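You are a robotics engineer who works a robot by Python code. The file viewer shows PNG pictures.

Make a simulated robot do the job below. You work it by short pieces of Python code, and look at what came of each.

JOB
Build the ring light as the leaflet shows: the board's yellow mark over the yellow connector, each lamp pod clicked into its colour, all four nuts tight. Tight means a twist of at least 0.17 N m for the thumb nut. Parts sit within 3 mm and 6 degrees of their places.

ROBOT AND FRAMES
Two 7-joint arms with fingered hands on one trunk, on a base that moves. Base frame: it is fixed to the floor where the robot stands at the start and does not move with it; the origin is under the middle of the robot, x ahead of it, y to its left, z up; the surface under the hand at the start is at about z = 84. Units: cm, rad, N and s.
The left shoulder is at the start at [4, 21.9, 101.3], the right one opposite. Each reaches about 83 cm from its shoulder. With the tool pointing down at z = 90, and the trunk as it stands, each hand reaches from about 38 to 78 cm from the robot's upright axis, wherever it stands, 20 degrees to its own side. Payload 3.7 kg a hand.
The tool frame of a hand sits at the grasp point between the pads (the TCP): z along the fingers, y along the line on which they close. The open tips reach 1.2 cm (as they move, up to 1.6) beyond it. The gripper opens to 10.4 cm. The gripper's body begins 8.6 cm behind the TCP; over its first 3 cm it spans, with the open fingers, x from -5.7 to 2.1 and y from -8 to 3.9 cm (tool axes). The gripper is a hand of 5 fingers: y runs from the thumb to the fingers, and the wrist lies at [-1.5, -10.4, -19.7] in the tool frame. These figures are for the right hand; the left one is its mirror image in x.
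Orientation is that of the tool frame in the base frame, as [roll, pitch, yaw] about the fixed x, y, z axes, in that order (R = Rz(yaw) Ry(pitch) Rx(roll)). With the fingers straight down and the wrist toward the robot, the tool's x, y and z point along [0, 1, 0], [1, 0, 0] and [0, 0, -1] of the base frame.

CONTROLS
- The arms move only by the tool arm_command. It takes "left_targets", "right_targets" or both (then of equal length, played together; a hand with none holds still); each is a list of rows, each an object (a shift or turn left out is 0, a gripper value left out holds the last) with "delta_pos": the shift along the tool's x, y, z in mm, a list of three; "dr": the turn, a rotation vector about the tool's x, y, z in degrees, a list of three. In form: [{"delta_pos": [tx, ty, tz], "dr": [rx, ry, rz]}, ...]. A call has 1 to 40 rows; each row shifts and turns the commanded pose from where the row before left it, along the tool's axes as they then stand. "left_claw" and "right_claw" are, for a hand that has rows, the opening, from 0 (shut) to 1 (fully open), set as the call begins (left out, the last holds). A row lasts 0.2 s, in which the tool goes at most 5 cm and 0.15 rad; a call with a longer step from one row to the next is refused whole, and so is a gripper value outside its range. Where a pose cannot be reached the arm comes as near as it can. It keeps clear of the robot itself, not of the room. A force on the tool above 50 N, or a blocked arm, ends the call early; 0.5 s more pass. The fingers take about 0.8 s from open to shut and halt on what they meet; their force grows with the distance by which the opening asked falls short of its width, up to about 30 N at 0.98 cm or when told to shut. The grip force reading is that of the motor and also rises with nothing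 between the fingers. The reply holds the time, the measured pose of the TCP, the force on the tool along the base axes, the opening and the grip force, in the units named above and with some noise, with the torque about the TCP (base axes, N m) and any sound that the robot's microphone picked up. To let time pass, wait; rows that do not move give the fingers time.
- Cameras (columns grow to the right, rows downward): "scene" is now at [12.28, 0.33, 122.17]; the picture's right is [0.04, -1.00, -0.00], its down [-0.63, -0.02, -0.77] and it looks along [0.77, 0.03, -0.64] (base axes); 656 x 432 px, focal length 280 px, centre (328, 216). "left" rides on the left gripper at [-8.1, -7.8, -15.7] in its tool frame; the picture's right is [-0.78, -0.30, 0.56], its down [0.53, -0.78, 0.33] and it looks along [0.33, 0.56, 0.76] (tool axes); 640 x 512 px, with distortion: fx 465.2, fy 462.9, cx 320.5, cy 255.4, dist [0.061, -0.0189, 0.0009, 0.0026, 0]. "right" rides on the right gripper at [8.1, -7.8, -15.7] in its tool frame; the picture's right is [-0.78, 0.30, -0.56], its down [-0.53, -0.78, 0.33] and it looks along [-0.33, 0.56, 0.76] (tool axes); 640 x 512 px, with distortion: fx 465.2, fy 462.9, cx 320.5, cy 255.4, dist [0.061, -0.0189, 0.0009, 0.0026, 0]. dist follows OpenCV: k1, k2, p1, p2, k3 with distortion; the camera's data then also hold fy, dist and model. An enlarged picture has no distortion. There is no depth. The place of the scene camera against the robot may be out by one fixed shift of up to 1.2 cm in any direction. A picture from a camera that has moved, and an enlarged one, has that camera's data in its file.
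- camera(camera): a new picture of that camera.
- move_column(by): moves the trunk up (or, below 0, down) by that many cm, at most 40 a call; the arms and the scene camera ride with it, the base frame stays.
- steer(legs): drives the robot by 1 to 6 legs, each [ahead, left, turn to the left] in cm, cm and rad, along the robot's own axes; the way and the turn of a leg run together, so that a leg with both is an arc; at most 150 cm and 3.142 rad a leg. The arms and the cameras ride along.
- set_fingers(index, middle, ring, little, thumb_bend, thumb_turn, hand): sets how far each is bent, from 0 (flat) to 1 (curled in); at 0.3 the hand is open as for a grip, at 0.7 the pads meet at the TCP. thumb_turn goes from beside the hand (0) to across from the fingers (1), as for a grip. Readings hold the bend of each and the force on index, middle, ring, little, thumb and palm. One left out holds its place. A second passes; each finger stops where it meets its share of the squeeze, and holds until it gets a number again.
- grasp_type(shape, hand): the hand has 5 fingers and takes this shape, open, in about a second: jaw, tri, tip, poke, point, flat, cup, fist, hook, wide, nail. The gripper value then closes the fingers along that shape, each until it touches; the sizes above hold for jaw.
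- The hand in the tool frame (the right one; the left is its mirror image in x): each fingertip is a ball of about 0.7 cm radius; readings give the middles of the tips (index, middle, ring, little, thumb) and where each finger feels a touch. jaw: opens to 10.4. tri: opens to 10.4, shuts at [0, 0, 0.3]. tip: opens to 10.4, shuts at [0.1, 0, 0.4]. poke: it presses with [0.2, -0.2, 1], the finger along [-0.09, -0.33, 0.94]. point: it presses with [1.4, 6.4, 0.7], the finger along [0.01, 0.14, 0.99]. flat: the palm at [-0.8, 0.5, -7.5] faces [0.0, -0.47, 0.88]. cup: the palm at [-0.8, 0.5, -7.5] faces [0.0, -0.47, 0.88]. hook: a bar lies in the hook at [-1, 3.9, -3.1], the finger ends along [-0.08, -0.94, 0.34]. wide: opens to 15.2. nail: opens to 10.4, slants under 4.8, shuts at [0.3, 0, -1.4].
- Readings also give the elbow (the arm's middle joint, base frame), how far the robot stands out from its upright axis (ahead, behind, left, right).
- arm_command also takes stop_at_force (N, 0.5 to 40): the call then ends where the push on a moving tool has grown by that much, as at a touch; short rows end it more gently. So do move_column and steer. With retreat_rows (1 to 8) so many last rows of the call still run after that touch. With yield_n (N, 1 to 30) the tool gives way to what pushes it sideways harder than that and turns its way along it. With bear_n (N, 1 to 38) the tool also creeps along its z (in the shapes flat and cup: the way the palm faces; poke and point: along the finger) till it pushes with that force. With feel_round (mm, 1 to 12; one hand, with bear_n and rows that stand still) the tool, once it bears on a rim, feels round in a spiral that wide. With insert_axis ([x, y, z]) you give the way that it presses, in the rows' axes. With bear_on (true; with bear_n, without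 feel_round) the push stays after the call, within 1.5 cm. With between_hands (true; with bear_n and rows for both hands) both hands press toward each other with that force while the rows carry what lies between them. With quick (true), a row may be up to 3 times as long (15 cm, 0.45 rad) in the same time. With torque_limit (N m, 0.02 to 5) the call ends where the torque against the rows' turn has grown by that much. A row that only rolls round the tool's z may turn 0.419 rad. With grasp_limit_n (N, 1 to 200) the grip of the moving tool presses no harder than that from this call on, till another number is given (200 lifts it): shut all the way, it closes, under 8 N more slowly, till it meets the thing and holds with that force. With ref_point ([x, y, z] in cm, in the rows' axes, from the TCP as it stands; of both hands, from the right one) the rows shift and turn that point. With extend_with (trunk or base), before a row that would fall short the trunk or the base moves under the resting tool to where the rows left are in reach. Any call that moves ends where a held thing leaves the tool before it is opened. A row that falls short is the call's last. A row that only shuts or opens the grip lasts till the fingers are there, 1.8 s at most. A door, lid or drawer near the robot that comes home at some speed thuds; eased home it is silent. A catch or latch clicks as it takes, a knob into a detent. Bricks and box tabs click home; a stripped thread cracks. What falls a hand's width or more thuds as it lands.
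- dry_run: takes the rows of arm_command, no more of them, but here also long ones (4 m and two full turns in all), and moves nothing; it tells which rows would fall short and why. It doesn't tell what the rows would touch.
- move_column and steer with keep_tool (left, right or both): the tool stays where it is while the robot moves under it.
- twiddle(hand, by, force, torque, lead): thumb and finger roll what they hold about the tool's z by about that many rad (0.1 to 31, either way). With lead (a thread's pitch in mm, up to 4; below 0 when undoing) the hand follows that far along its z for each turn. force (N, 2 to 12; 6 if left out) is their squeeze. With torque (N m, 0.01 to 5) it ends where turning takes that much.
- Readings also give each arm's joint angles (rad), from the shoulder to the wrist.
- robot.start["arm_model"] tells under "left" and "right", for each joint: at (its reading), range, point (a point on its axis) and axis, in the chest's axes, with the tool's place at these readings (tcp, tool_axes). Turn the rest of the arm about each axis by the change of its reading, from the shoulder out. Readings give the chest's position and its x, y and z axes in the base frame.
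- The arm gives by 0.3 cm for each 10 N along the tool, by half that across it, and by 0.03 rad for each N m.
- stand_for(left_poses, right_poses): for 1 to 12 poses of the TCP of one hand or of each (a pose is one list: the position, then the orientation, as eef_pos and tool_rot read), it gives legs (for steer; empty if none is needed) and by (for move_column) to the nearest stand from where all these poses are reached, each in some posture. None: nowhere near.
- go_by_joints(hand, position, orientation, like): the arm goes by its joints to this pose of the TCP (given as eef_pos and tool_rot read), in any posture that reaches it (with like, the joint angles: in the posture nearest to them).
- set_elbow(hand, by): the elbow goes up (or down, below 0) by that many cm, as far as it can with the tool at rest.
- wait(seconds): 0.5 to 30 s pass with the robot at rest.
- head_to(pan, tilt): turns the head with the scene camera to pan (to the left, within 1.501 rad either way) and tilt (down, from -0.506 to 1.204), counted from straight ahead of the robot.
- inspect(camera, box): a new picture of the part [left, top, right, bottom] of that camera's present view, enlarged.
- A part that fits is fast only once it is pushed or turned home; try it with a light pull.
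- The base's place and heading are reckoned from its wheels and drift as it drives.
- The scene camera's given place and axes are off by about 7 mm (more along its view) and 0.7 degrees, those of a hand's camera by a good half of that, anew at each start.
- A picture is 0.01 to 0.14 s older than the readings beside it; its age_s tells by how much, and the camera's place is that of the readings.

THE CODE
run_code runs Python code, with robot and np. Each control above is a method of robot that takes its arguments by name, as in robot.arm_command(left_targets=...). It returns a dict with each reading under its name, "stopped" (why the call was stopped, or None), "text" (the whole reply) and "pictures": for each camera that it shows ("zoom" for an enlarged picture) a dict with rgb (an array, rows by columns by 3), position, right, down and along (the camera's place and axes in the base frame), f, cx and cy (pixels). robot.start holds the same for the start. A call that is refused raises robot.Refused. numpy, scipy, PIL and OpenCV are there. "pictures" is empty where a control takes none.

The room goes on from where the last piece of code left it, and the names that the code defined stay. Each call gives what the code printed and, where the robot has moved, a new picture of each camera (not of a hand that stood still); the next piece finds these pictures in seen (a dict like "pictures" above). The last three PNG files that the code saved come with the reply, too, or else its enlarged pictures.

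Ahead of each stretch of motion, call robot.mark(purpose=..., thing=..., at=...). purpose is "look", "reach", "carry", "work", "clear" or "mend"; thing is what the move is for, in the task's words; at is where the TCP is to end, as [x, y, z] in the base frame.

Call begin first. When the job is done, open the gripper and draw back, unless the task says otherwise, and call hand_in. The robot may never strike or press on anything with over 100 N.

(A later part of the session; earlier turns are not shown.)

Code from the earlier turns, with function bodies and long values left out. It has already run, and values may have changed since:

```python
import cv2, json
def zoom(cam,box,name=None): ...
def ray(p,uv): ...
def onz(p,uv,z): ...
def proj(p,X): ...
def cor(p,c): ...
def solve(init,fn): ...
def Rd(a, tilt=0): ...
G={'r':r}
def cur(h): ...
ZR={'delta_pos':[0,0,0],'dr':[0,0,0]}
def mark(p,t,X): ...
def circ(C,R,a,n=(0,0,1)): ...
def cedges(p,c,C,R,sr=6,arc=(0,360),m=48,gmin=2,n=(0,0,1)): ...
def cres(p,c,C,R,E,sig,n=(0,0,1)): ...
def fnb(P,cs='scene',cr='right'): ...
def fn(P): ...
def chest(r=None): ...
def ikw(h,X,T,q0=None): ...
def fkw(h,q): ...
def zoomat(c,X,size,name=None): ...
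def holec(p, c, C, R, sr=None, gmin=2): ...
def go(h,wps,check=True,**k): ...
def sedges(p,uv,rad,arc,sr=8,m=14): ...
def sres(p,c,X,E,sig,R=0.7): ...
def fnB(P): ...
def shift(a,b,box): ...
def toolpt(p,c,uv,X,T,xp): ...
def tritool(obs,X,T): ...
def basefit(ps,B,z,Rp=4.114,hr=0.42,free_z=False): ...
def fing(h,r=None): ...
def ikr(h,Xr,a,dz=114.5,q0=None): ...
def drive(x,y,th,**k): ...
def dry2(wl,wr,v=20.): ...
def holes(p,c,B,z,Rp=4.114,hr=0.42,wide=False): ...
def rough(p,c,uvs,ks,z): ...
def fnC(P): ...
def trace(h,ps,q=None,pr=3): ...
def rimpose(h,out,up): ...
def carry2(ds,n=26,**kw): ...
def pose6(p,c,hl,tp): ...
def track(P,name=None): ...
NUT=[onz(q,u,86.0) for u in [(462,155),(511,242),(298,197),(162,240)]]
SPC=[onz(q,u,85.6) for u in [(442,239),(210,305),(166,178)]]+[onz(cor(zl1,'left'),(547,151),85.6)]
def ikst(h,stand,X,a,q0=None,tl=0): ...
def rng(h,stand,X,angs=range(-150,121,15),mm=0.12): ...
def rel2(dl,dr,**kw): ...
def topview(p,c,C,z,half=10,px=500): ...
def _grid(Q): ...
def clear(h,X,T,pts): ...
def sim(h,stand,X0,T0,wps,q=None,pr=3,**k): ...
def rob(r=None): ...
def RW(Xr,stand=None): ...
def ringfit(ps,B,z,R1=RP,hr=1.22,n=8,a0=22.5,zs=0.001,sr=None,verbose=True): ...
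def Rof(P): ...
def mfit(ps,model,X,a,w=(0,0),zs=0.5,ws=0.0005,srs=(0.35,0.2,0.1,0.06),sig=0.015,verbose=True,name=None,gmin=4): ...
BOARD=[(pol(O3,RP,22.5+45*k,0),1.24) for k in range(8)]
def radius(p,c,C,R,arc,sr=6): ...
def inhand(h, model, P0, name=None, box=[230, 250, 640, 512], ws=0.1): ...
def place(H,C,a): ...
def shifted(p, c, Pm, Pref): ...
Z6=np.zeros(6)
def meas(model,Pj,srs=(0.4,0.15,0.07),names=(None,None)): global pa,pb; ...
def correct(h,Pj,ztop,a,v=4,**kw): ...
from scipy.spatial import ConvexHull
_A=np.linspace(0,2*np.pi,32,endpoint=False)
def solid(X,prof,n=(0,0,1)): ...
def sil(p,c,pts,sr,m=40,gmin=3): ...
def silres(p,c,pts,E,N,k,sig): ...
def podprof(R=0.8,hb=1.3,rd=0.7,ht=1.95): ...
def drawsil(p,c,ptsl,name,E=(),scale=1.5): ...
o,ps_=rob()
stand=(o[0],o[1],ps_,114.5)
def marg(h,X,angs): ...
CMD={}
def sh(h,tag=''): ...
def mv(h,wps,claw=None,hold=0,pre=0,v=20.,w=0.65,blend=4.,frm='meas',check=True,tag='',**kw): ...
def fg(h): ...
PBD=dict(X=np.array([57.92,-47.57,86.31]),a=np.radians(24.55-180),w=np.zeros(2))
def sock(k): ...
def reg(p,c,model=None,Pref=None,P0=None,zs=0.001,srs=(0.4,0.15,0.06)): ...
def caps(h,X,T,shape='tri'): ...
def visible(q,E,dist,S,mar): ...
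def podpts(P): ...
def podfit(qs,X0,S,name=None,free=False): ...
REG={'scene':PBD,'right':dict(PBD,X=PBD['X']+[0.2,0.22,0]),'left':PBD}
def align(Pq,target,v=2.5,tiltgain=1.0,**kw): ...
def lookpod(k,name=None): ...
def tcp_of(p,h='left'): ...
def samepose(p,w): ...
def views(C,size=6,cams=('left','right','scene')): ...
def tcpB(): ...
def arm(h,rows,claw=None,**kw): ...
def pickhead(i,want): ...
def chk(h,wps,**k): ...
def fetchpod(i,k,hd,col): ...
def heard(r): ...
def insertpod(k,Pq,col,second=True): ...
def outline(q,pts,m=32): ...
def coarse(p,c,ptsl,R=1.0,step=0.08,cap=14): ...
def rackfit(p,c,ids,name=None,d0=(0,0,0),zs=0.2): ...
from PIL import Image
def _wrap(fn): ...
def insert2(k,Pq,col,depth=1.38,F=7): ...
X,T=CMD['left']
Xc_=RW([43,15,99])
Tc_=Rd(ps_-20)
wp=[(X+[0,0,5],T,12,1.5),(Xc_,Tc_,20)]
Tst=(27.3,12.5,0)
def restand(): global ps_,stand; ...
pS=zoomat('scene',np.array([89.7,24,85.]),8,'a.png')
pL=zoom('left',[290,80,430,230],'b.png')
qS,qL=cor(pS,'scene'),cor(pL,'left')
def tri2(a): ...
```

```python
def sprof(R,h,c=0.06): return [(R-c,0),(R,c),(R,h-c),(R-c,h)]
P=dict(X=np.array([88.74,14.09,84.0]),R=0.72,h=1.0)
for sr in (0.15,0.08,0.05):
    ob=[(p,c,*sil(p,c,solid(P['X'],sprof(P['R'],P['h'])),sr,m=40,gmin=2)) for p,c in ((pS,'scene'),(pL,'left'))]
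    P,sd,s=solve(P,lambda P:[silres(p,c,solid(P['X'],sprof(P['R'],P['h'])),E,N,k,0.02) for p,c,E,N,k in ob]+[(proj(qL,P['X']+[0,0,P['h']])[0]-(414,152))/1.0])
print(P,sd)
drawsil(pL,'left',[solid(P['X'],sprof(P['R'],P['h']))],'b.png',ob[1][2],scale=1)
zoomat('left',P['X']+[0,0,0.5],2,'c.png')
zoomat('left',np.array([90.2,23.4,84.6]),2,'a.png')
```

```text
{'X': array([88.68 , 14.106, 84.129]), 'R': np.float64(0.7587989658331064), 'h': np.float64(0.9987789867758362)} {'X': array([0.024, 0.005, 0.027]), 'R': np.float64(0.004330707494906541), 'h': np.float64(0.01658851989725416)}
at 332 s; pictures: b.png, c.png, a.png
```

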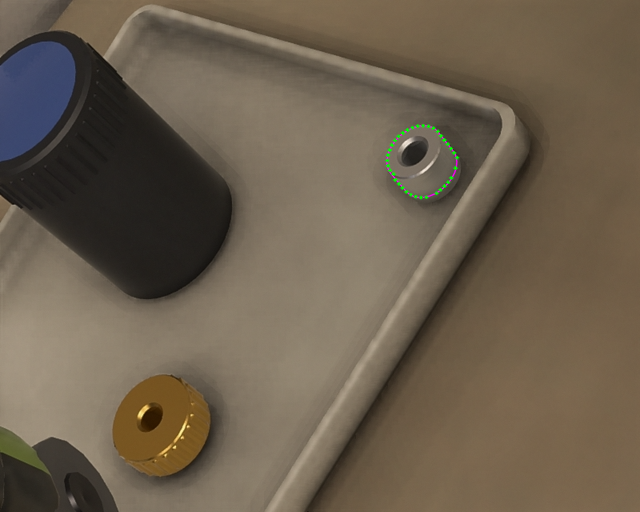

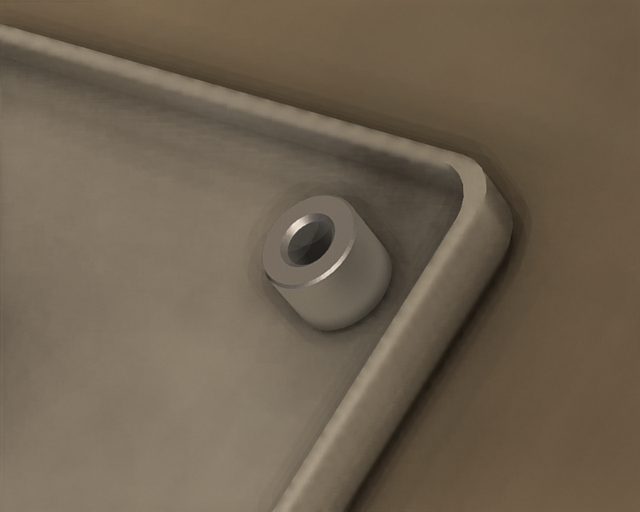

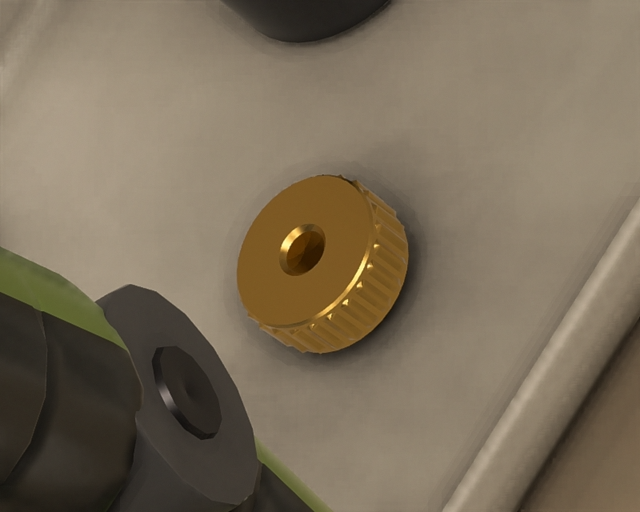

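```python
pZ=zoomat('left',P['X']+[0,0,0.5],2); qZ=cor(pZ,'left')
P=dict(X=np.array([88.74,14.09,83.95]),R=0.74,h=1.15,rb=0.43)
for sr in (0.1,0.06,0.04):
    ob=[(p,c,*sil(p,c,solid(P['X'],sprof(P['R'],P['h'])),sr,m=40,gmin=1.5)) for p,c in ((pS,'scene'),(pZ,'left'))]
    Eb=cedges(pZ,'left',P['X']+[0,0,P['h']],P['rb'],sr=5,m=24)
    P,sd,s=solve(P,lambda P:[silres(p,c,solid(P['X'],sprof(P['R'],P['h'])),E,N,k,0.02) for p,c,E,N,k in ob]+[cres(pZ,'left',P['X']+[0,0,P['h']],P['rb'],Eb,0.02)])
print(P,sd)
drawsil(pZ,'left',[solid(P['X'],sprof(P['R'],P['h'])),circ(P['X']+[0,0,P['h']],P['rb'],_A)],'b.png',np.r_[ob[1][2],Eb],scale=1.5)
# rim corner (top of the rim, middle of its width)
print('corner',tri2([(qS,(607,268)),(qZ,(474,178))]), 'far corner',tri2([(qS,(567,55)),(qL,(147,8))]))
for z in (84.7,84.9,85.1):
    print(z,[np.round(onz(qZ,u,z),2) for u in ((450,166),(10,34),(461,205),(276,505))])
```

```text
{'X': array([88.689, 14.111, 83.874]), 'R': np.float64(0.7618016308067401), 'h': np.float64(1.2505541106051583), 'rb': np.float64(0.43305391579574054)} {'X': array([0.02 , 0.004, 0.023]), 'R': np.float64(0.0036053674662761856), 'h': np.float64(0.01376302275807905), 'rb': np.float64(0.0042569364820741985)}
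corner (array([87.179, 12.167, 84.871]), [array([-0.  ,  0.01]), array([-0.  , -0.01])]) far corner (array([101.225,  14.33 ,  84.929]), [array([0.  , 0.03]), array([-0.02, -0.01])])
84.7 [array([87.82, 12.12, 84.7 ]), array([97.24, 13.54, 84.7 ]), array([87.19, 12.53, 84.7 ]), array([86.36, 17.4 , 84.7 ])]
84.9 [array([87.64, 12.19, 84.9 ]), array([97.  , 13.59, 84.9 ]), array([87.02, 12.59, 84.9 ]), array([86.19, 17.42, 84.9 ])]
85.1 [array([87.46, 12.25, 85.1 ]), array([96.75, 13.64, 85.1 ]), array([86.84, 12.65, 85.1 ]), array([86.02, 17.45, 85.1 ])]
at 334 s; pictures: b.png
```

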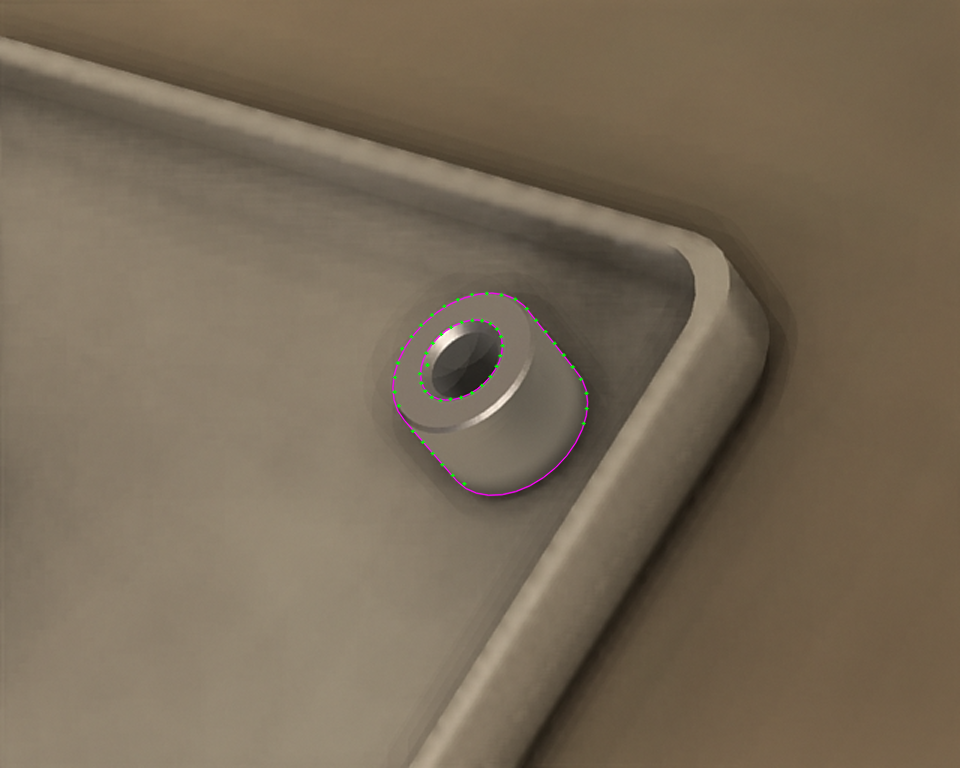

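```python
SR,SH,SB=0.76,1.25,0.433; SPROF=sprof(SR,SH)
ZT=84.05
SPC=np.array(SPC,float); NUT=np.array(NUT,float)
SPC[0,:2]=onz(qS,(259,207),85.12)[:2]; SPC[3,:2]=(88.69,14.11); NUT[1,:2]=(90.22,23.44); NUT[0,:2]=onz(qS,(253,105),85.04)[:2]; KN=onz(qS,(455,160),83.9); print(SPC,NUT,KN)
def partfit(pcs,X0,prof,rb,zs=0.25,name=None,srs=(0.2,0.1,0.05),R=0.9,S=None):
    h=prof[-1][1]; X0=np.array(X0,float)
    if R: X0=X0+coarse(*pcs[0],[solid(X0,prof),circ(X0+[0,0,h],rb,_A)],R=R,step=0.06,cap=10)
    P=dict(X=X0.copy())
    for sr in srs:
        ob=[]
        for p,c in pcs:
            E,N,k=sil(p,c,solid(P['X'],prof),sr,m=48,gmin=1.5); Eb=cedges(p,c,P['X']+[0,0,h],rb,sr=max(2,min(sr,0.1)*k),m=20)
            if S is not None and len(E):
                q=cor(p,c); ok=visible(q,E,np.linalg.norm(P['X']-q['position'])-0.3,S,0.1); E,N=E[ok],N[ok]
            ob.append((p,c,E,N,k,Eb))
        sg=max(0.02,sr/4)
        P,sd,s=solve(P,lambda P:[silres(p,c,solid(P['X'],prof),E,N,k,sg) for p,c,E,N,k,Eb in ob if len(E)]+[cres(p,c,P['X']+[0,0,h],rb,Eb,sg*1.5) for p,c,E,N,k,Eb in ob]+[[(P['X'][2]-X0[2])/zs]])
    print('part',np.round(P['X'],2),'sd',np.round(sd['X'],2),'inl %d/%d'%((np.abs(s.fun)<1.3).sum(),len(s.fun)))
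    if name: drawsil(*pcs[0],[solid(P['X'],prof),circ(P['X']+[0,0,h],rb,_A)],name,np.r_[ob[0][2],ob[0][5]],scale=1)
    return P['X']
X,T=CMD['left']; T1=Rd(-15); X1=np.r_[SPC[0,:2],ZT+4.3]
mark('reach','spacer',X1)
wp=[(X1+[-2,0,5],T1,20,3),(X1,T1,10)]; print(chk('left',wp))
mv('left',wp,claw=0.27,frm='cmd',tag='hover')
p=zoomat('left',np.r_[SPC[0,:2],ZT+0.6],6); Xc,Tc=tcp_of(p)
Xs=partfit([(p,'left')],np.r_[SPC[0,:2],ZT],SPROF,SB,name='a.png'); print(Xs-Xc)
zoomat('scene',np.array([91,30,85.]),22,'b.png')
```

```text
[[90.312 27.061 85.6  ]
 [84.617 35.541 85.6  ]
 [94.107 42.255 85.6  ]
 [88.69  14.11  85.6  ]] [[97.145 28.414 86.   ]
 [90.22  23.44  86.   ]
 [92.264 34.546 86.   ]
 [88.76  39.614 86.   ]] [94.901 19.161 83.9  ]
[35.6 16.8 13.8  8.8]
hover t 336.5 [90.43 26.95 88.16] hd -15.1 tilt [-0.1 -0. ] F [-0.3, -0.7, 0.0] gap 2.8 ff [0.0, 0.0, 0.0] m-c [ 0.08 -0.08 -0.13]  
part [89.84 27.09 84.15] sd [0.03 0.02 0.06] inl 66/67
[-0.323  0.108 -4.18 ]
at 337 s; pictures: scene, left, a.png, b.png
```

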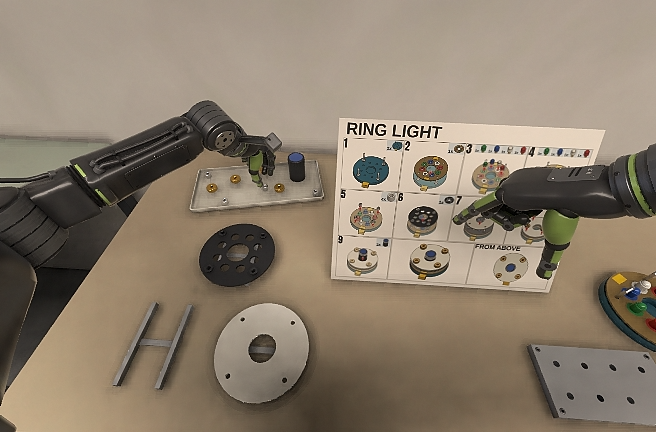

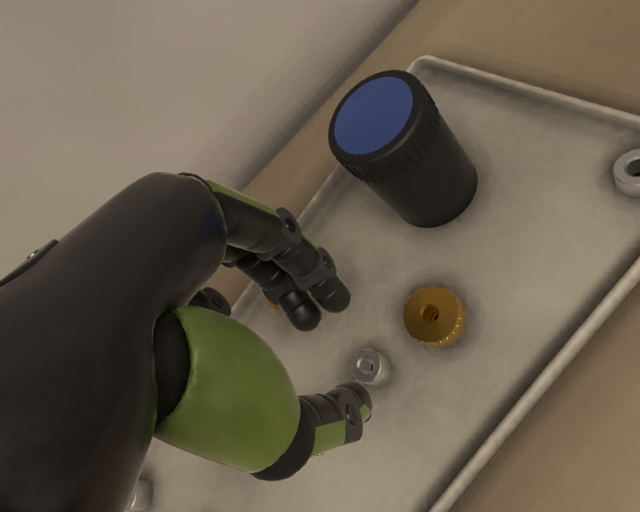

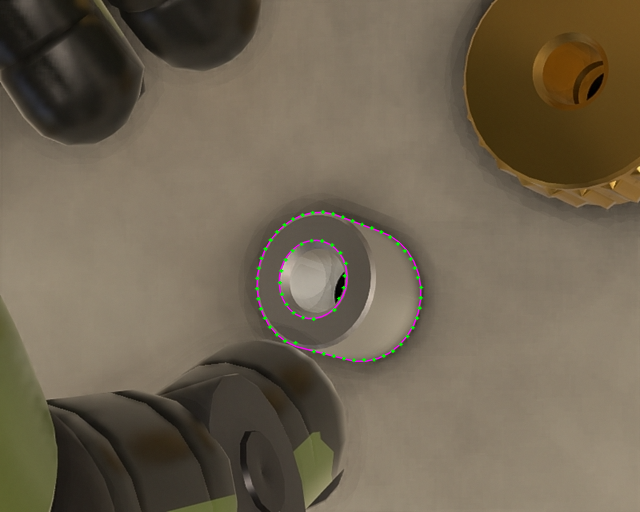

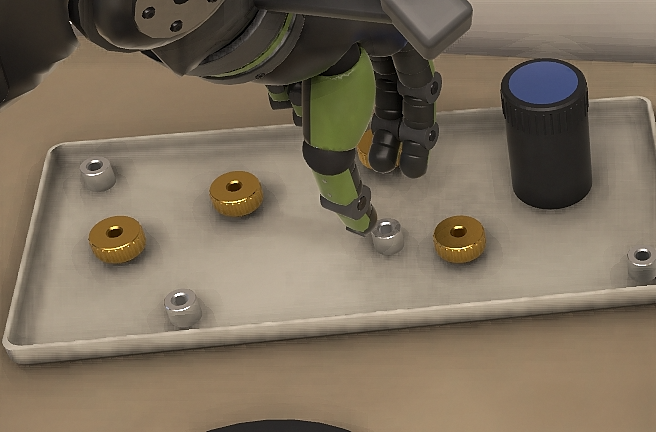

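```python
pS=zoomat('scene',np.array([91,30,85.]),22); qS=cor(pS,'scene')
zs_=85.12
print('sp0',onz(qS,(387,229),zs_),'n1',onz(qS,(458,232),85.04))
SPC[1,:2]=onz(qS,(181,300),zs_)[:2]; SPC[2,:2]=onz(qS,(95,166),zs_)[:2]; NUT[2,:2]=onz(qS,(235,186),85.04)[:2]; NUT[3,:2]=onz(qS,(116,232),85.04)[:2]
TRAY=dict(nl=onz(qS,(6,346),84.87),fl=onz(qS,(53,147),84.87),fr=onz(qS,(645,98),84.87),nmid=onz(qS,(640,288),84.87)); print(SPC,NUT,TRAY)
pN=zoomat('left',np.r_[NUT[1,:2]-[0.45,0],ZT+0.6],4,'c.png'); G['pN']=pN
off=np.array([0.02,0.03,0]); dl=Xs+[0,0,1.25]-Tc@off-Xc
X,T=CMD['left']; mark('reach','spacer',X+dl)
mv('left',[(X+dl+[0,0,1.4],T1,8,0.5),(X+dl,T1,5)],frm='cmd',check=False,tag='down'); fg('left')
r=arm('left',[ZR]*2,claw=0.0,grasp_limit_n=8); sh('left','grip'); fg('left')
p=zoom('left',[270,290,400,410],'a.png')
```

```text
sp0 [90.244 26.993 85.12 ] n1 [90.185 23.426 85.04 ]
[[90.312 27.061 85.6  ]
 [85.081 36.048 85.6  ]
 [94.725 42.962 85.6  ]
 [88.69  14.11  85.6  ]] [[97.145 28.414 86.   ]
 [90.22  23.44  86.   ]
 [93.408 35.364 86.   ]
 [89.824 40.513 86.   ]] {'nl': array([82.18 , 43.548, 84.87 ]), 'fl': array([96.501, 45.79 , 84.87 ]), 'fr': array([101.427,  14.44 ,  84.87 ]), 'nmid': array([86.581, 14.131, 84.87 ])}
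down t 340.7 [90.02 27.06 85.58] hd -14.9 tilt [ 0.2 -0.1] F [-0.4, 0.4, 5.8] gap 2.81 ff [0.1, 0.6, 4.3] m-c [ 0.03 -0.06  0.22]  
   tips [[-0.84, 2.09, 0.34], [0.79, 2.08, 0.4], [0.14, -2.28, 0.3]] touch [None, [1.29, 1.97, 1.19], [-0.33, -2.59, 1.22]]
grip t 341.6 [89.85 27.06 85.7 ] hd -14.9 tilt [-0.2 -0.1] F [-4.9, 1.3, 8.9] gap 0.82 ff [0.0, 0.0, 7.4] m-c [-0.14 -0.06  0.34]  
   tips [[-0.86, 1.13, 0.41], [0.79, 0.82, 0.3], [0.11, -2.0, 0.43]] touch [None, None, [-0.3, -2.4, 1.32]]
at 342 s; pictures: scene, left, c.png, a.png
```

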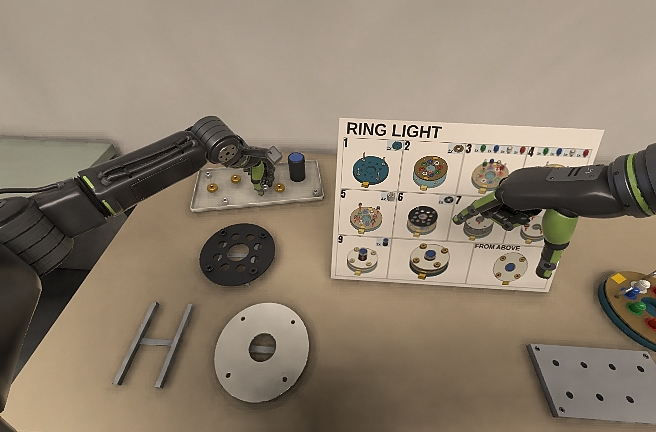

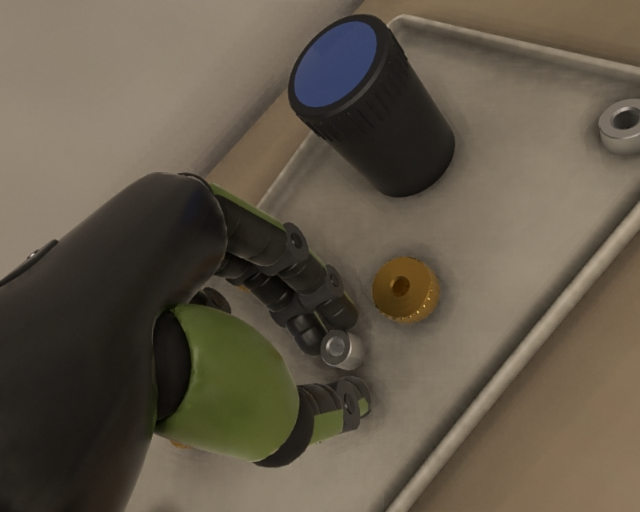

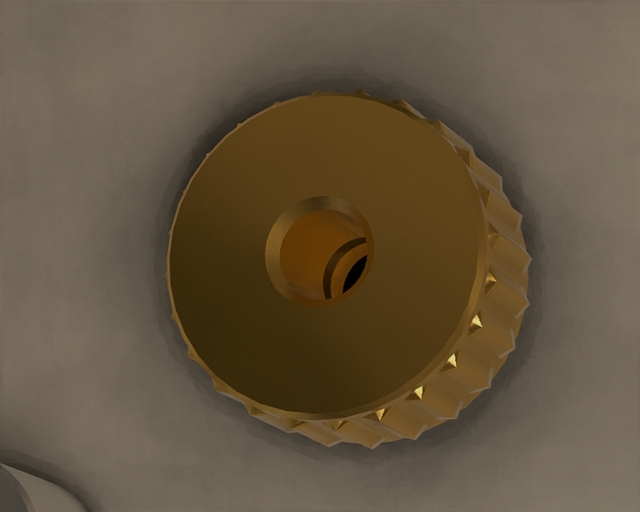

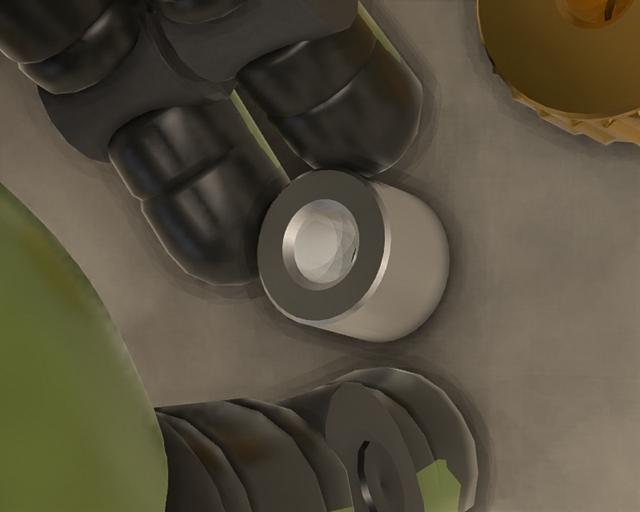

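```python
X,T=CMD['left']; mark('reach','spacer',X+[0,0,0.42])
r=mv('left',[(X+[-0.05,0,0.42],T,1.5)],frm='cmd',check=False,claw=0.0,hold=3,tag='ease'); fg('left')
p=zoom('left',[270,290,400,410],'a.png')
```

```text
ease t 343.1 [89.89 27.01 85.7 ] hd -15.0 tilt [ 0.1 -0.1] F [0.5, 0.0, -0.3] gap 0.03 ff [6.5, 1.5, 5.4] m-c [-0.04 -0.08 -0.06]  
   tips [[-0.79, 0.92, 0.39], [0.96, 0.02, 0.36], [0.21, -1.11, 0.29]] touch [[-0.71, 0.51, 0.38], [0.38, 0.04, 0.32], [-0.08, -0.77, 0.34]]
at 343 s; pictures: scene, left, a.png
```

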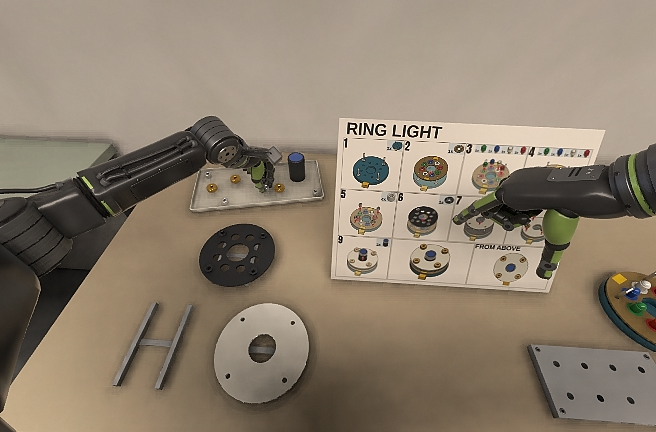

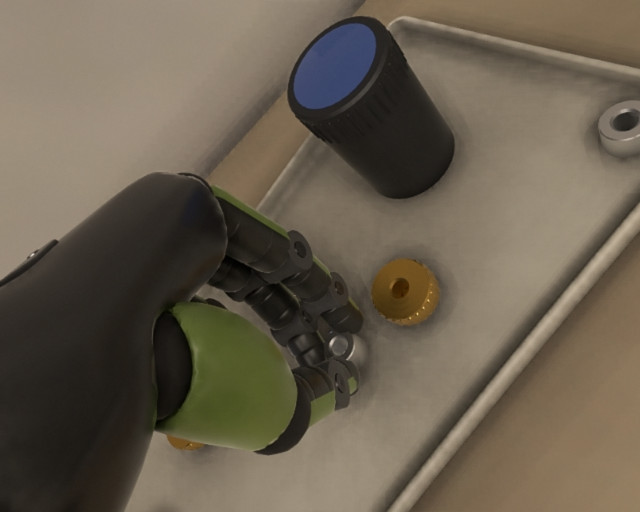

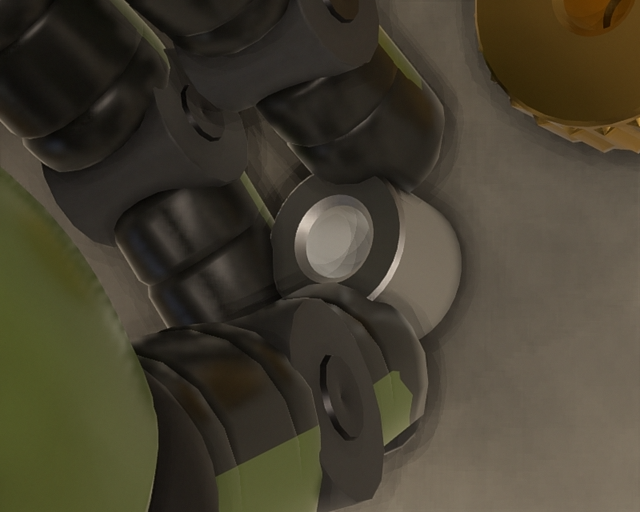

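```python
X,T=CMD['left']; mark('mend','spacer',X)
r=mv('left',[(X+[0,0,0.08],T,1.5)],frm='cmd',check=False,claw=0.22,hold=2,tag='open'); fg('left')
p=zoom('left',[270,290,400,410]); Xc,Tc=tcp_of(p)
Xs=partfit([(p,'left')],Xc+Tc@[-0.4,-0.2,1.4],SPROF,SB,name='a.png',zs=0.05,R=0.6); print(Tc.T@(Xs-Xc))
```

```text
open t 344.7 [89.83 27.24 85.92] hd -15.0 tilt [ 0.1 -0.1] F [0.3, -0.1, -0.7] gap 2.27 ff [0.0, 0.0, 0.0] m-c [-0.07  0.11  0.06]  
   tips [[-0.95, 1.91, 0.42], [0.75, 1.79, 0.41], [0.0, -1.98, 0.23]] touch None
part [89.42 26.83 84.31] sd [0.02 0.01 0.04] inl 66/68
[-0.435 -0.279  1.509]
at 345 s; pictures: scene, left, a.png
```

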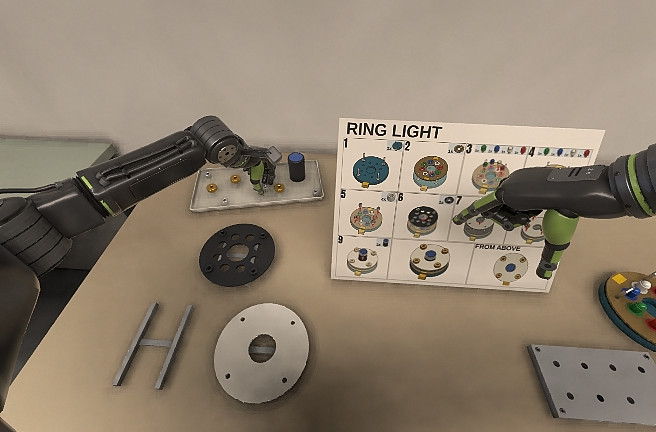

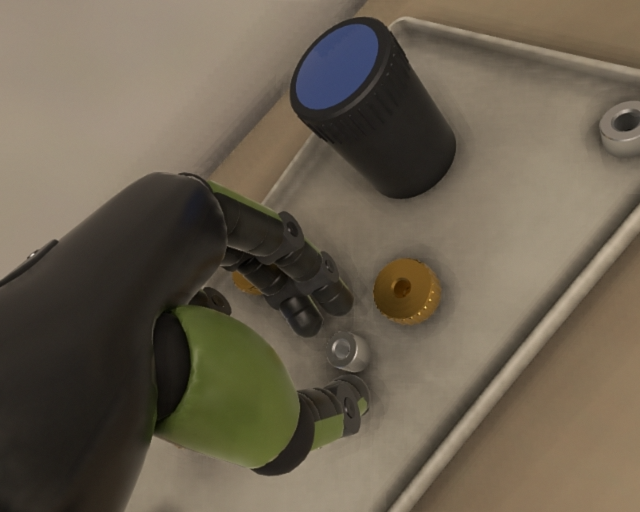

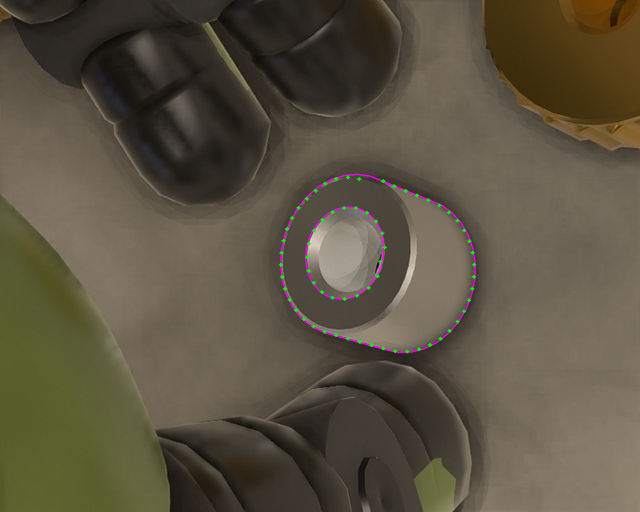

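```python
dl=Tc@(Tc.T@(Xs-Xc)-[0.02,-0.1,1.45]); X,T=CMD['left']; mark('mend','spacer',X+dl)
mv('left',[(X+dl,T,2.5)],frm='cmd',check=False,tag='centre')
r=arm('left',[ZR]*2,claw=0.0,grasp_limit_n=7); sh('left','grip'); fg('left')
ft=np.array(r['left_fingertips']); ff=r['left_finger forces']
if abs(ft[0,1]-ft[1,1])<0.45 and min(ff[0],ff[1],ff[4])>0.8:
    X,T=CMD['left']; Xc_=RW([43,15,99]); Tc_=Rd(ps_-35); mark('carry','spacer',Xc_)
    wp=[(X+[0,0,2],T,5,0.5),(X+[-3,0,9],T,15,4),(Xc_,Tc_,20)]; print(chk('left',wp))
    mv('left',wp,frm='cmd',tag='lift'); fg('left')
p=zoom('left',[270,290,400,410],'a.png')
```

```text
centre t 345.5 [89.67 26.71 85.69] hd -14.9 tilt [ 0.1 -0.1] F [0.5, 0.4, -0.3] gap 2.27 ff [0.1, 0.1, 0.1] m-c [ 0.05 -0.02 -0.08]  
grip t 346.8 [89.65 26.69 85.68] hd -15.0 tilt [ 0.1 -0.1] F [0.5, 0.3, 0.9] gap 0.56 ff [2.0, 4.6, 4.6] m-c [ 0.02 -0.03 -0.06]  
   tips [[-0.87, 0.85, 0.38], [0.91, 1.07, 0.48], [-0.06, -1.24, 0.3]] touch [[-0.36, 0.53, 0.41], [0.59, 0.7, 0.4], [0.09, -0.6, 0.29]]
[35.3 16.4 13.4  8.5]
lift t 349.9 [70.09 27.02 98.86] hd -35.4 tilt [ 0.2 -0.1] F [-0.4, -0.1, -0.3] gap 0.65 ff [1.9, 5.9, 6.2] m-c [-0.1   0.25 -0.1 ]  
   tips [[-0.99, 0.6, 0.36], [0.76, 1.07, 0.38], [-0.02, -1.15, 0.25]] touch [[-0.38, 0.39, 0.42], [0.69, 0.57, 0.36], [0.13, -0.53, 0.25]]
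at 350 s; pictures: scene, left, a.png
```

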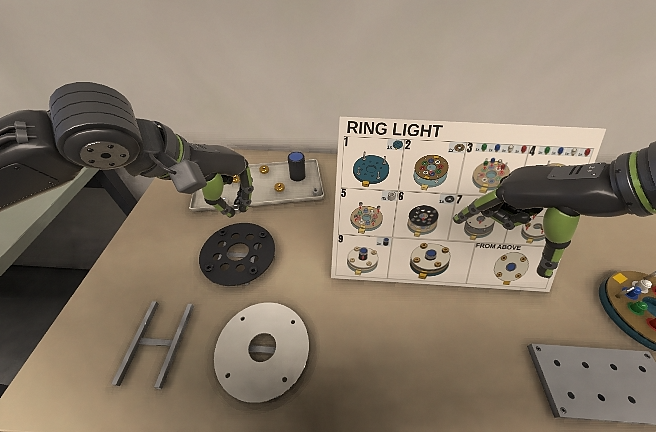

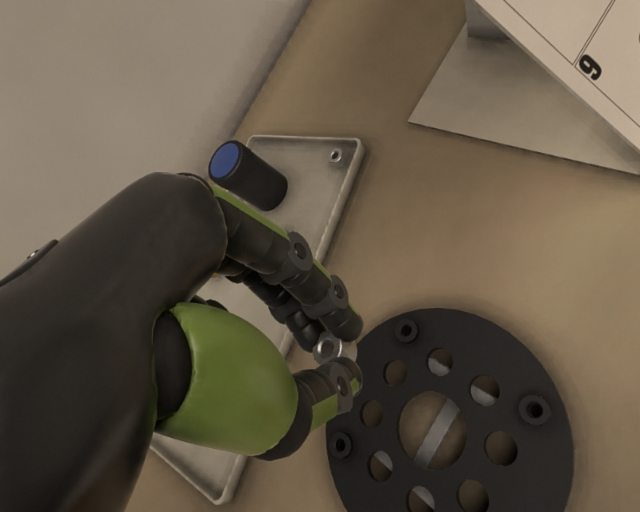

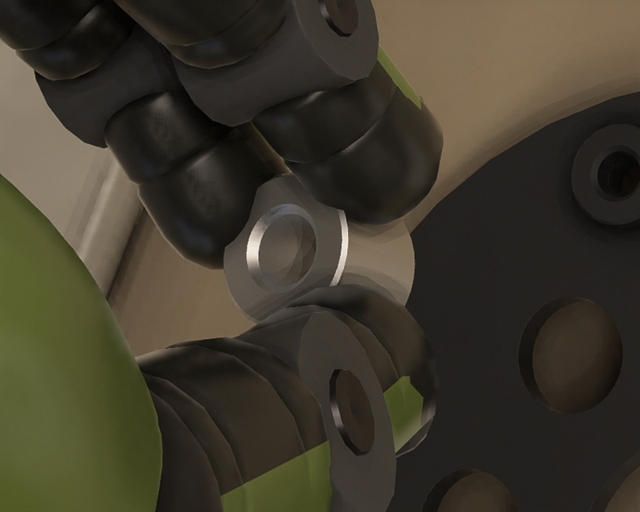

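```python
def heldfit(qs,X0,S,prof,rb,n0=(0,0),name=None,srs=(0.2,0.1,0.06),xs=0.25,ns=0.12,bore=True):
    # qs: pictures already corrected; X0 = middle of the part's bottom
    h=prof[-1][1]; P=dict(X=np.array(X0,float),n=np.array(n0,float)); nv=lambda P:np.r_[P['n'],1]/np.linalg.norm(np.r_[P['n'],1])
    for sr in srs:
        ob=[]
        for q in qs:
            dist=np.linalg.norm(P['X']-q['position']); n=nv(P)
            E,N,k=sil(q,Z6,solid(P['X'],prof,n),sr,m=56,gmin=1.5)
            if len(E): ok=visible(q,E,dist-0.4,S,0.08); E,N=E[ok],N[ok]
            Eb=cedges(q,Z6,P['X']+n*h,rb,sr=max(2,min(sr,0.1)*k),m=24,n=n)
            if len(Eb): Eb=Eb[visible(q,Eb,dist-1.3,S,0.0)]
            ob.append((q,E,N,k,Eb))
        sg=max(0.022,sr/4)
        def f(P):
            n=nv(P); return [silres(q,Z6,solid(P['X'],prof,n),E,N,k,sg) for q,E,N,k,Eb in ob if len(E)]+[cres(q,Z6,P['X']+n*h,rb,Eb,sg*1.3,n) for q,E,N,k,Eb in ob]+[(P['n']-n0)/ns,(P['X']-X0)/xs]
        P,sd,s=solve(P,f)
    n=nv(P)
    if name:
        ims=[]
        for q,E,N,k,Eb in ob:
            u=proj(q,P['X']+n*h/2)[0]; R=(prof[1][0]+1.1)*k; sc=210/R
            im=cv2.warpAffine(q['rgb'],np.array([[sc,0,210-sc*(u[0]-.5)-.5],[0,sc,210-sc*(u[1]-.5)-.5]]),(420,420),flags=cv2.INTER_CUBIC); im=(255*(im/255.)**0.8).astype(np.uint8)
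            g=lambda v:(int(((v[0]-u[0])*sc+209.5)*16),int(((v[1]-u[1])*sc+209.5)*16))
            for pts in (solid(P['X'],prof,n),circ(P['X']+n*h,rb,_A,n)):
                U=proj(q,pts); U=U[ConvexHull(U).vertices]; cv2.polylines(im,[np.array([g(v) for v in U],np.int32)],True,(255,0,255),1,cv2.LINE_AA,4)
            for v in list(E)+list(Eb): cv2.circle(im,g(v),20,(0,255,0),-1,cv2.LINE_AA,4)
            ims.append(im)
        Image.fromarray(np.hstack(ims)).save(name)
    P['inl']='%d/%d'%((np.abs(s.fun)<1.3).sum(),len(s.fun)); P['sd']=sd; P['nv']=n
    return P
p=zoom('left',[270,290,400,410]); Xc,Tc=tcp_of(p); ps2=zoomat('scene',Xc-[0,0,0.8],5,'b.png')
Ph=heldfit([cor(p,'left')],Xc+Tc@[0,-0.1,1.35],caps('left',Xc,Tc),SPROF,SB,name='a.png',srs=(0.25,0.15,0.08,0.06))
print(Tc.T@(Ph['X']-Xc),np.degrees(Tc.T@Ph['nv']),Ph['inl'],Ph['sd'])
```

```text
[0.193 0.097 1.624] [  3.491   1.766 -57.158] 36/36 {'X': array([0.067, 0.034, 0.092]), 'n': array([0.028, 0.031])}
at 352 s; pictures: b.png, a.png
```

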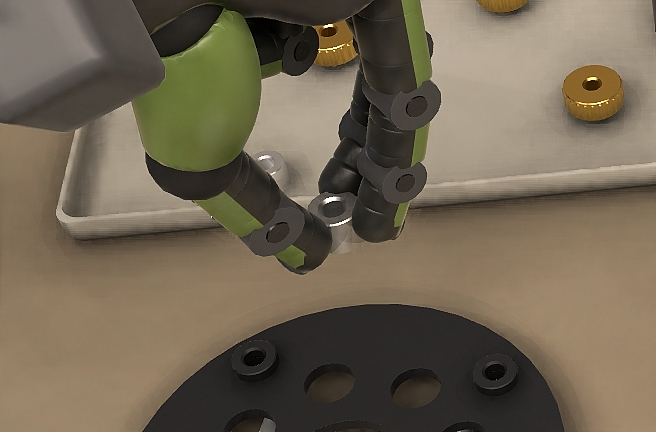

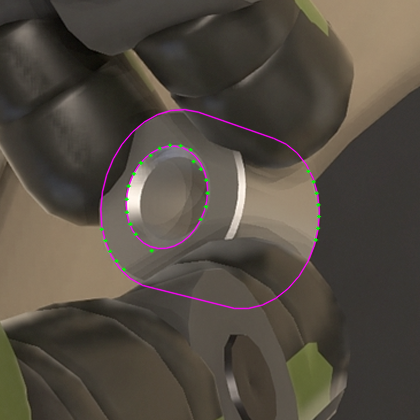

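```python
Dst=(9.9,-30.9,-22)
mark('carry','spacer',RW([43,15,99],Dst)); drive(*Dst); restand(); fg('left')
print(BOARD[:3],len(BOARD)); print(REG.keys(), {c:(np.round(REG[c]['X'],2),round(np.degrees(REG[c]['a']),1)) for c in REG})
def rereg(model=None,names=('a.png','b.png')):
    out={}
    for c,nm in zip(('scene','right'),names):
        w=zoomat(c,REG[c]['X'],19)
        Pm=mfit([(w,c)],model or BOARD,np.r_[REG[c]['X'][:2],PBD['X'][2]],REG[c]['a'],zs=0.001,srs=(0.8,0.4,0.15,0.06),name=nm); REG[c]=Pm; out[c]=shifted(w,c,Pm,PBD)
    return out
QS=rereg()
```

```text
drive [9.57, -31.09, -0.384] dt 5.1 None
   tips [[-0.99, 0.6, 0.36], [0.96, 1.07, 0.36], [-0.02, -1.15, 0.25]] touch [[-0.38, 0.39, 0.32], [0.71, 0.57, 0.32], [0.19, -0.72, 0.26]]
[(array([3.784, 1.567, 0.   ]), 1.24), (array([1.567, 3.784, 0.   ]), 1.24), (array([-1.567,  3.784,  0.   ]), 1.24)] 8
dict_keys(['scene', 'right', 'left']) {'scene': (array([ 57.92, -47.66,  86.31]), np.float64(-155.2)), 'right': (array([ 57.97, -47.49,  86.31]), np.float64(-155.1)), 'left': (array([ 57.87, -47.63,  86.34]), np.float64(-155.3))}
X [ 58.   -47.56  86.31] a -155.00 w [ 0. -0.] inl 149/173
X [ 58.07 -47.41  86.31] a -154.97 w [ 0. -0.] inl 132/161
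at 356 s; pictures: scene, right, left, a.png, b.png
```

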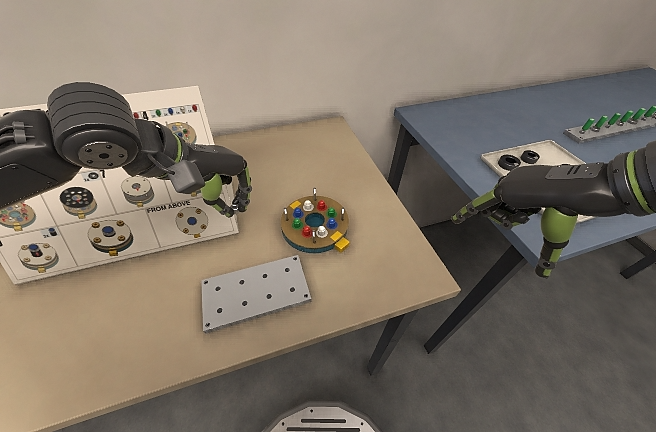

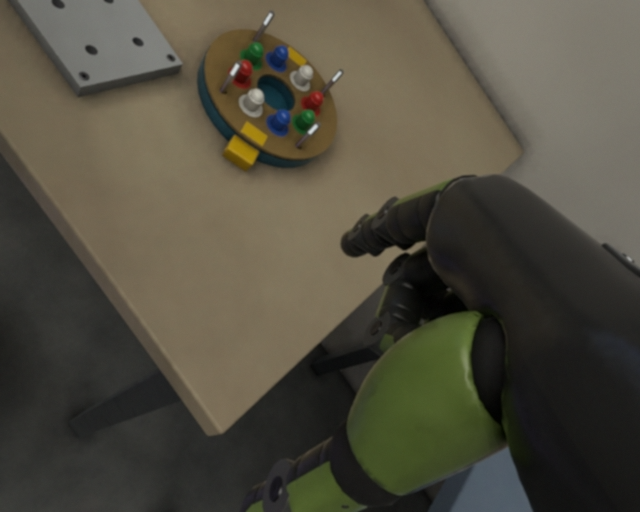

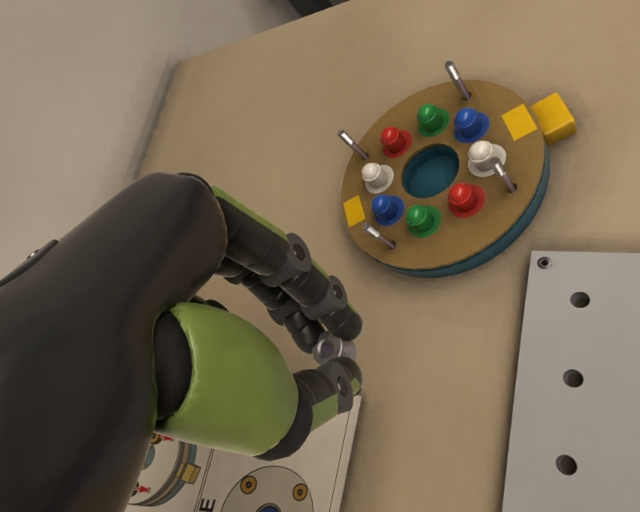

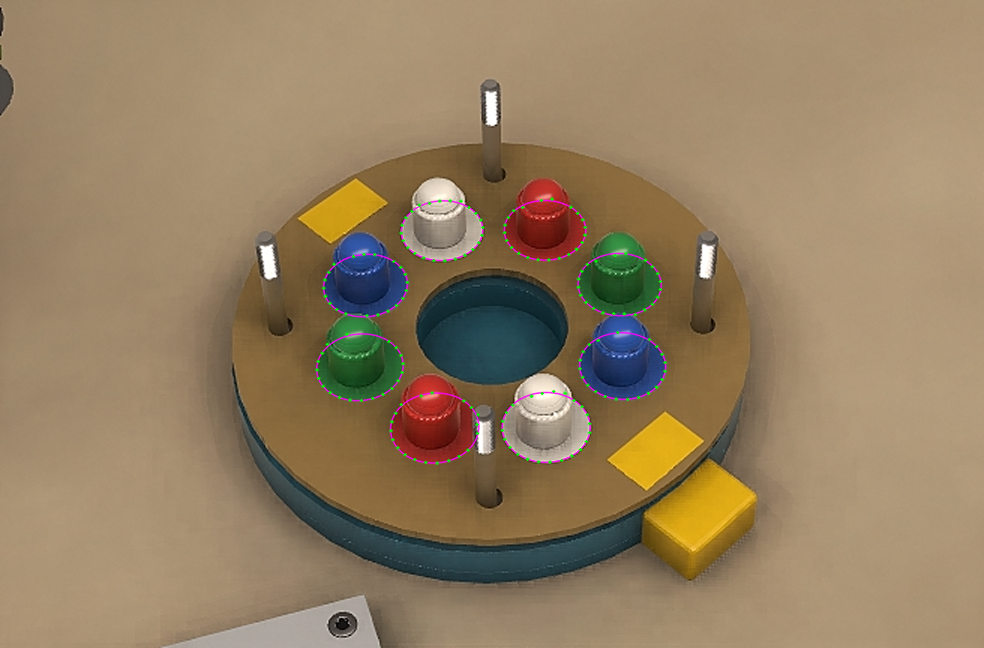

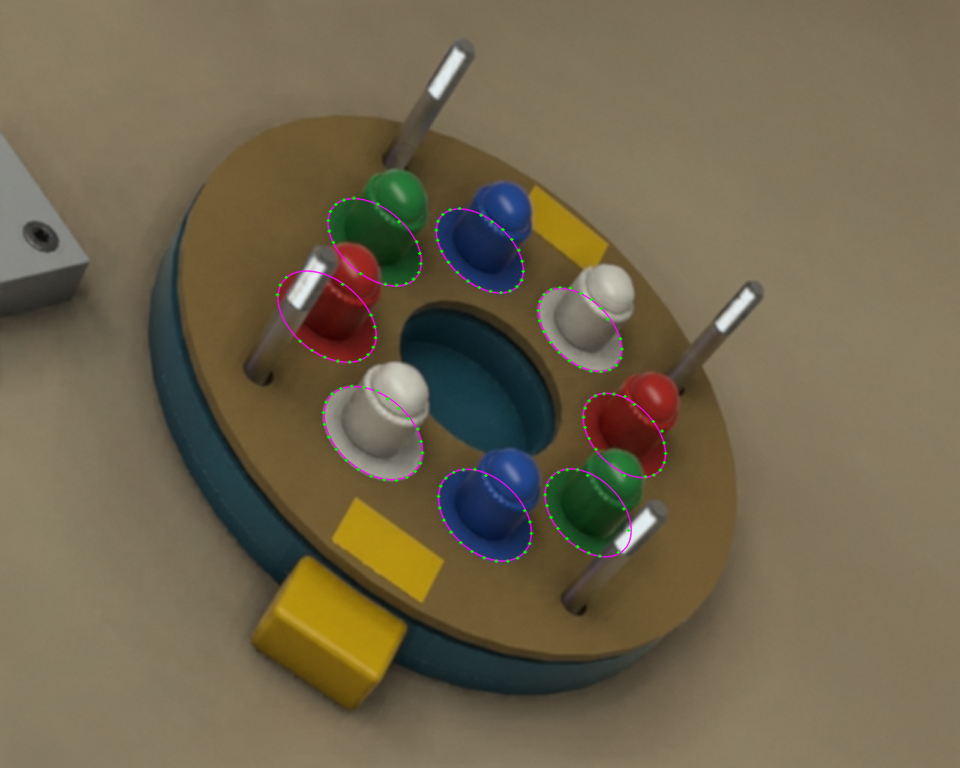

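```python
w=zoom('left',[320,50,590,285]); Pm=mfit([(w,'left')],BOARD,REG['left']['X']+[0.1,0.1,0],REG['left']['a'],zs=0.3,srs=(0.6,0.3,0.15,0.06)); REG['left']=Pm; QS['left']=shifted(w,'left',Pm,PBD)
def postprof(r=0.3,L=3.0,c=0.07): return [(r,-L),(r,-c),(r-c,0)]
def posts(P): return [np.r_[P['X'][:2]+P['RB']*np.array([np.cos(P['a']+np.pi/4+k*np.pi/2),np.sin(P['a']+np.pi/4+k*np.pi/2)]),P['X'][2]] for k in range(4)]
def postedges(q,Xt,sr,L=3.0,r=0.3,m=40):
    E,N,k=sil(q,Z6,solid(Xt,postprof(r,L)),sr,m=m,gmin=2)
    ax=proj(q,Xt)[0]-proj(q,Xt-[0,0,1])[0]; ax/=np.linalg.norm(ax); ok=N@ax>-0.3
    return E[ok],N[ok],k
PP=dict(X=np.r_[PBD['X'][:2],90.05],a=PBD['a'],RB=6.215,r=0.3)
for sr in (0.15,0.08,0.05):
    ob=[(q,j,*postedges(q,Xt,sr,r=PP['r'])) for q in QS.values() for j,Xt in enumerate(posts(PP))]
    PP,sd,s=solve(PP,lambda P:[silres(q,Z6,solid(posts(P)[j],postprof(P['r'])),E,N,k,0.025) for q,j,E,N,k in ob])
print(PP,np.degrees(PP['a']),sd,(np.abs(s.fun)<1.3).mean()); print(np.round(posts(PP),2))
for c,nm in (('left','a.png'),('right','b.png'),('scene','c.png')): drawsil(QS[c],Z6,[solid(Xt,postprof(PP['r'])) for Xt in posts(PP)],nm,np.concatenate([o[2] for o in ob if o[0] is QS[c]]))
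```

```text
X [ 57.94 -47.53  86.27] a -154.98 w [-0.  0.] inl 149/162
{'X': array([ 57.947, -47.501,  90.125]), 'a': np.float64(-2.715432820312651), 'RB': np.float64(6.205370335884087), 'r': np.float64(0.2811152615121077)} -155.58284015522094 {'X': array([0.003, 0.002, 0.007]), 'a': np.float64(0.00035238135594783406), 'RB': np.float64(0.002362786063357893), 'r': np.float64(0.0016853521078150425)} 0.8835820895522388
[[ 55.77 -53.31  90.13]
 [ 63.76 -49.68  90.13]
 [ 60.13 -41.69  90.13]
 [ 52.14 -45.32  90.13]]
at 358 s; pictures: a.png, b.png, c.png
```

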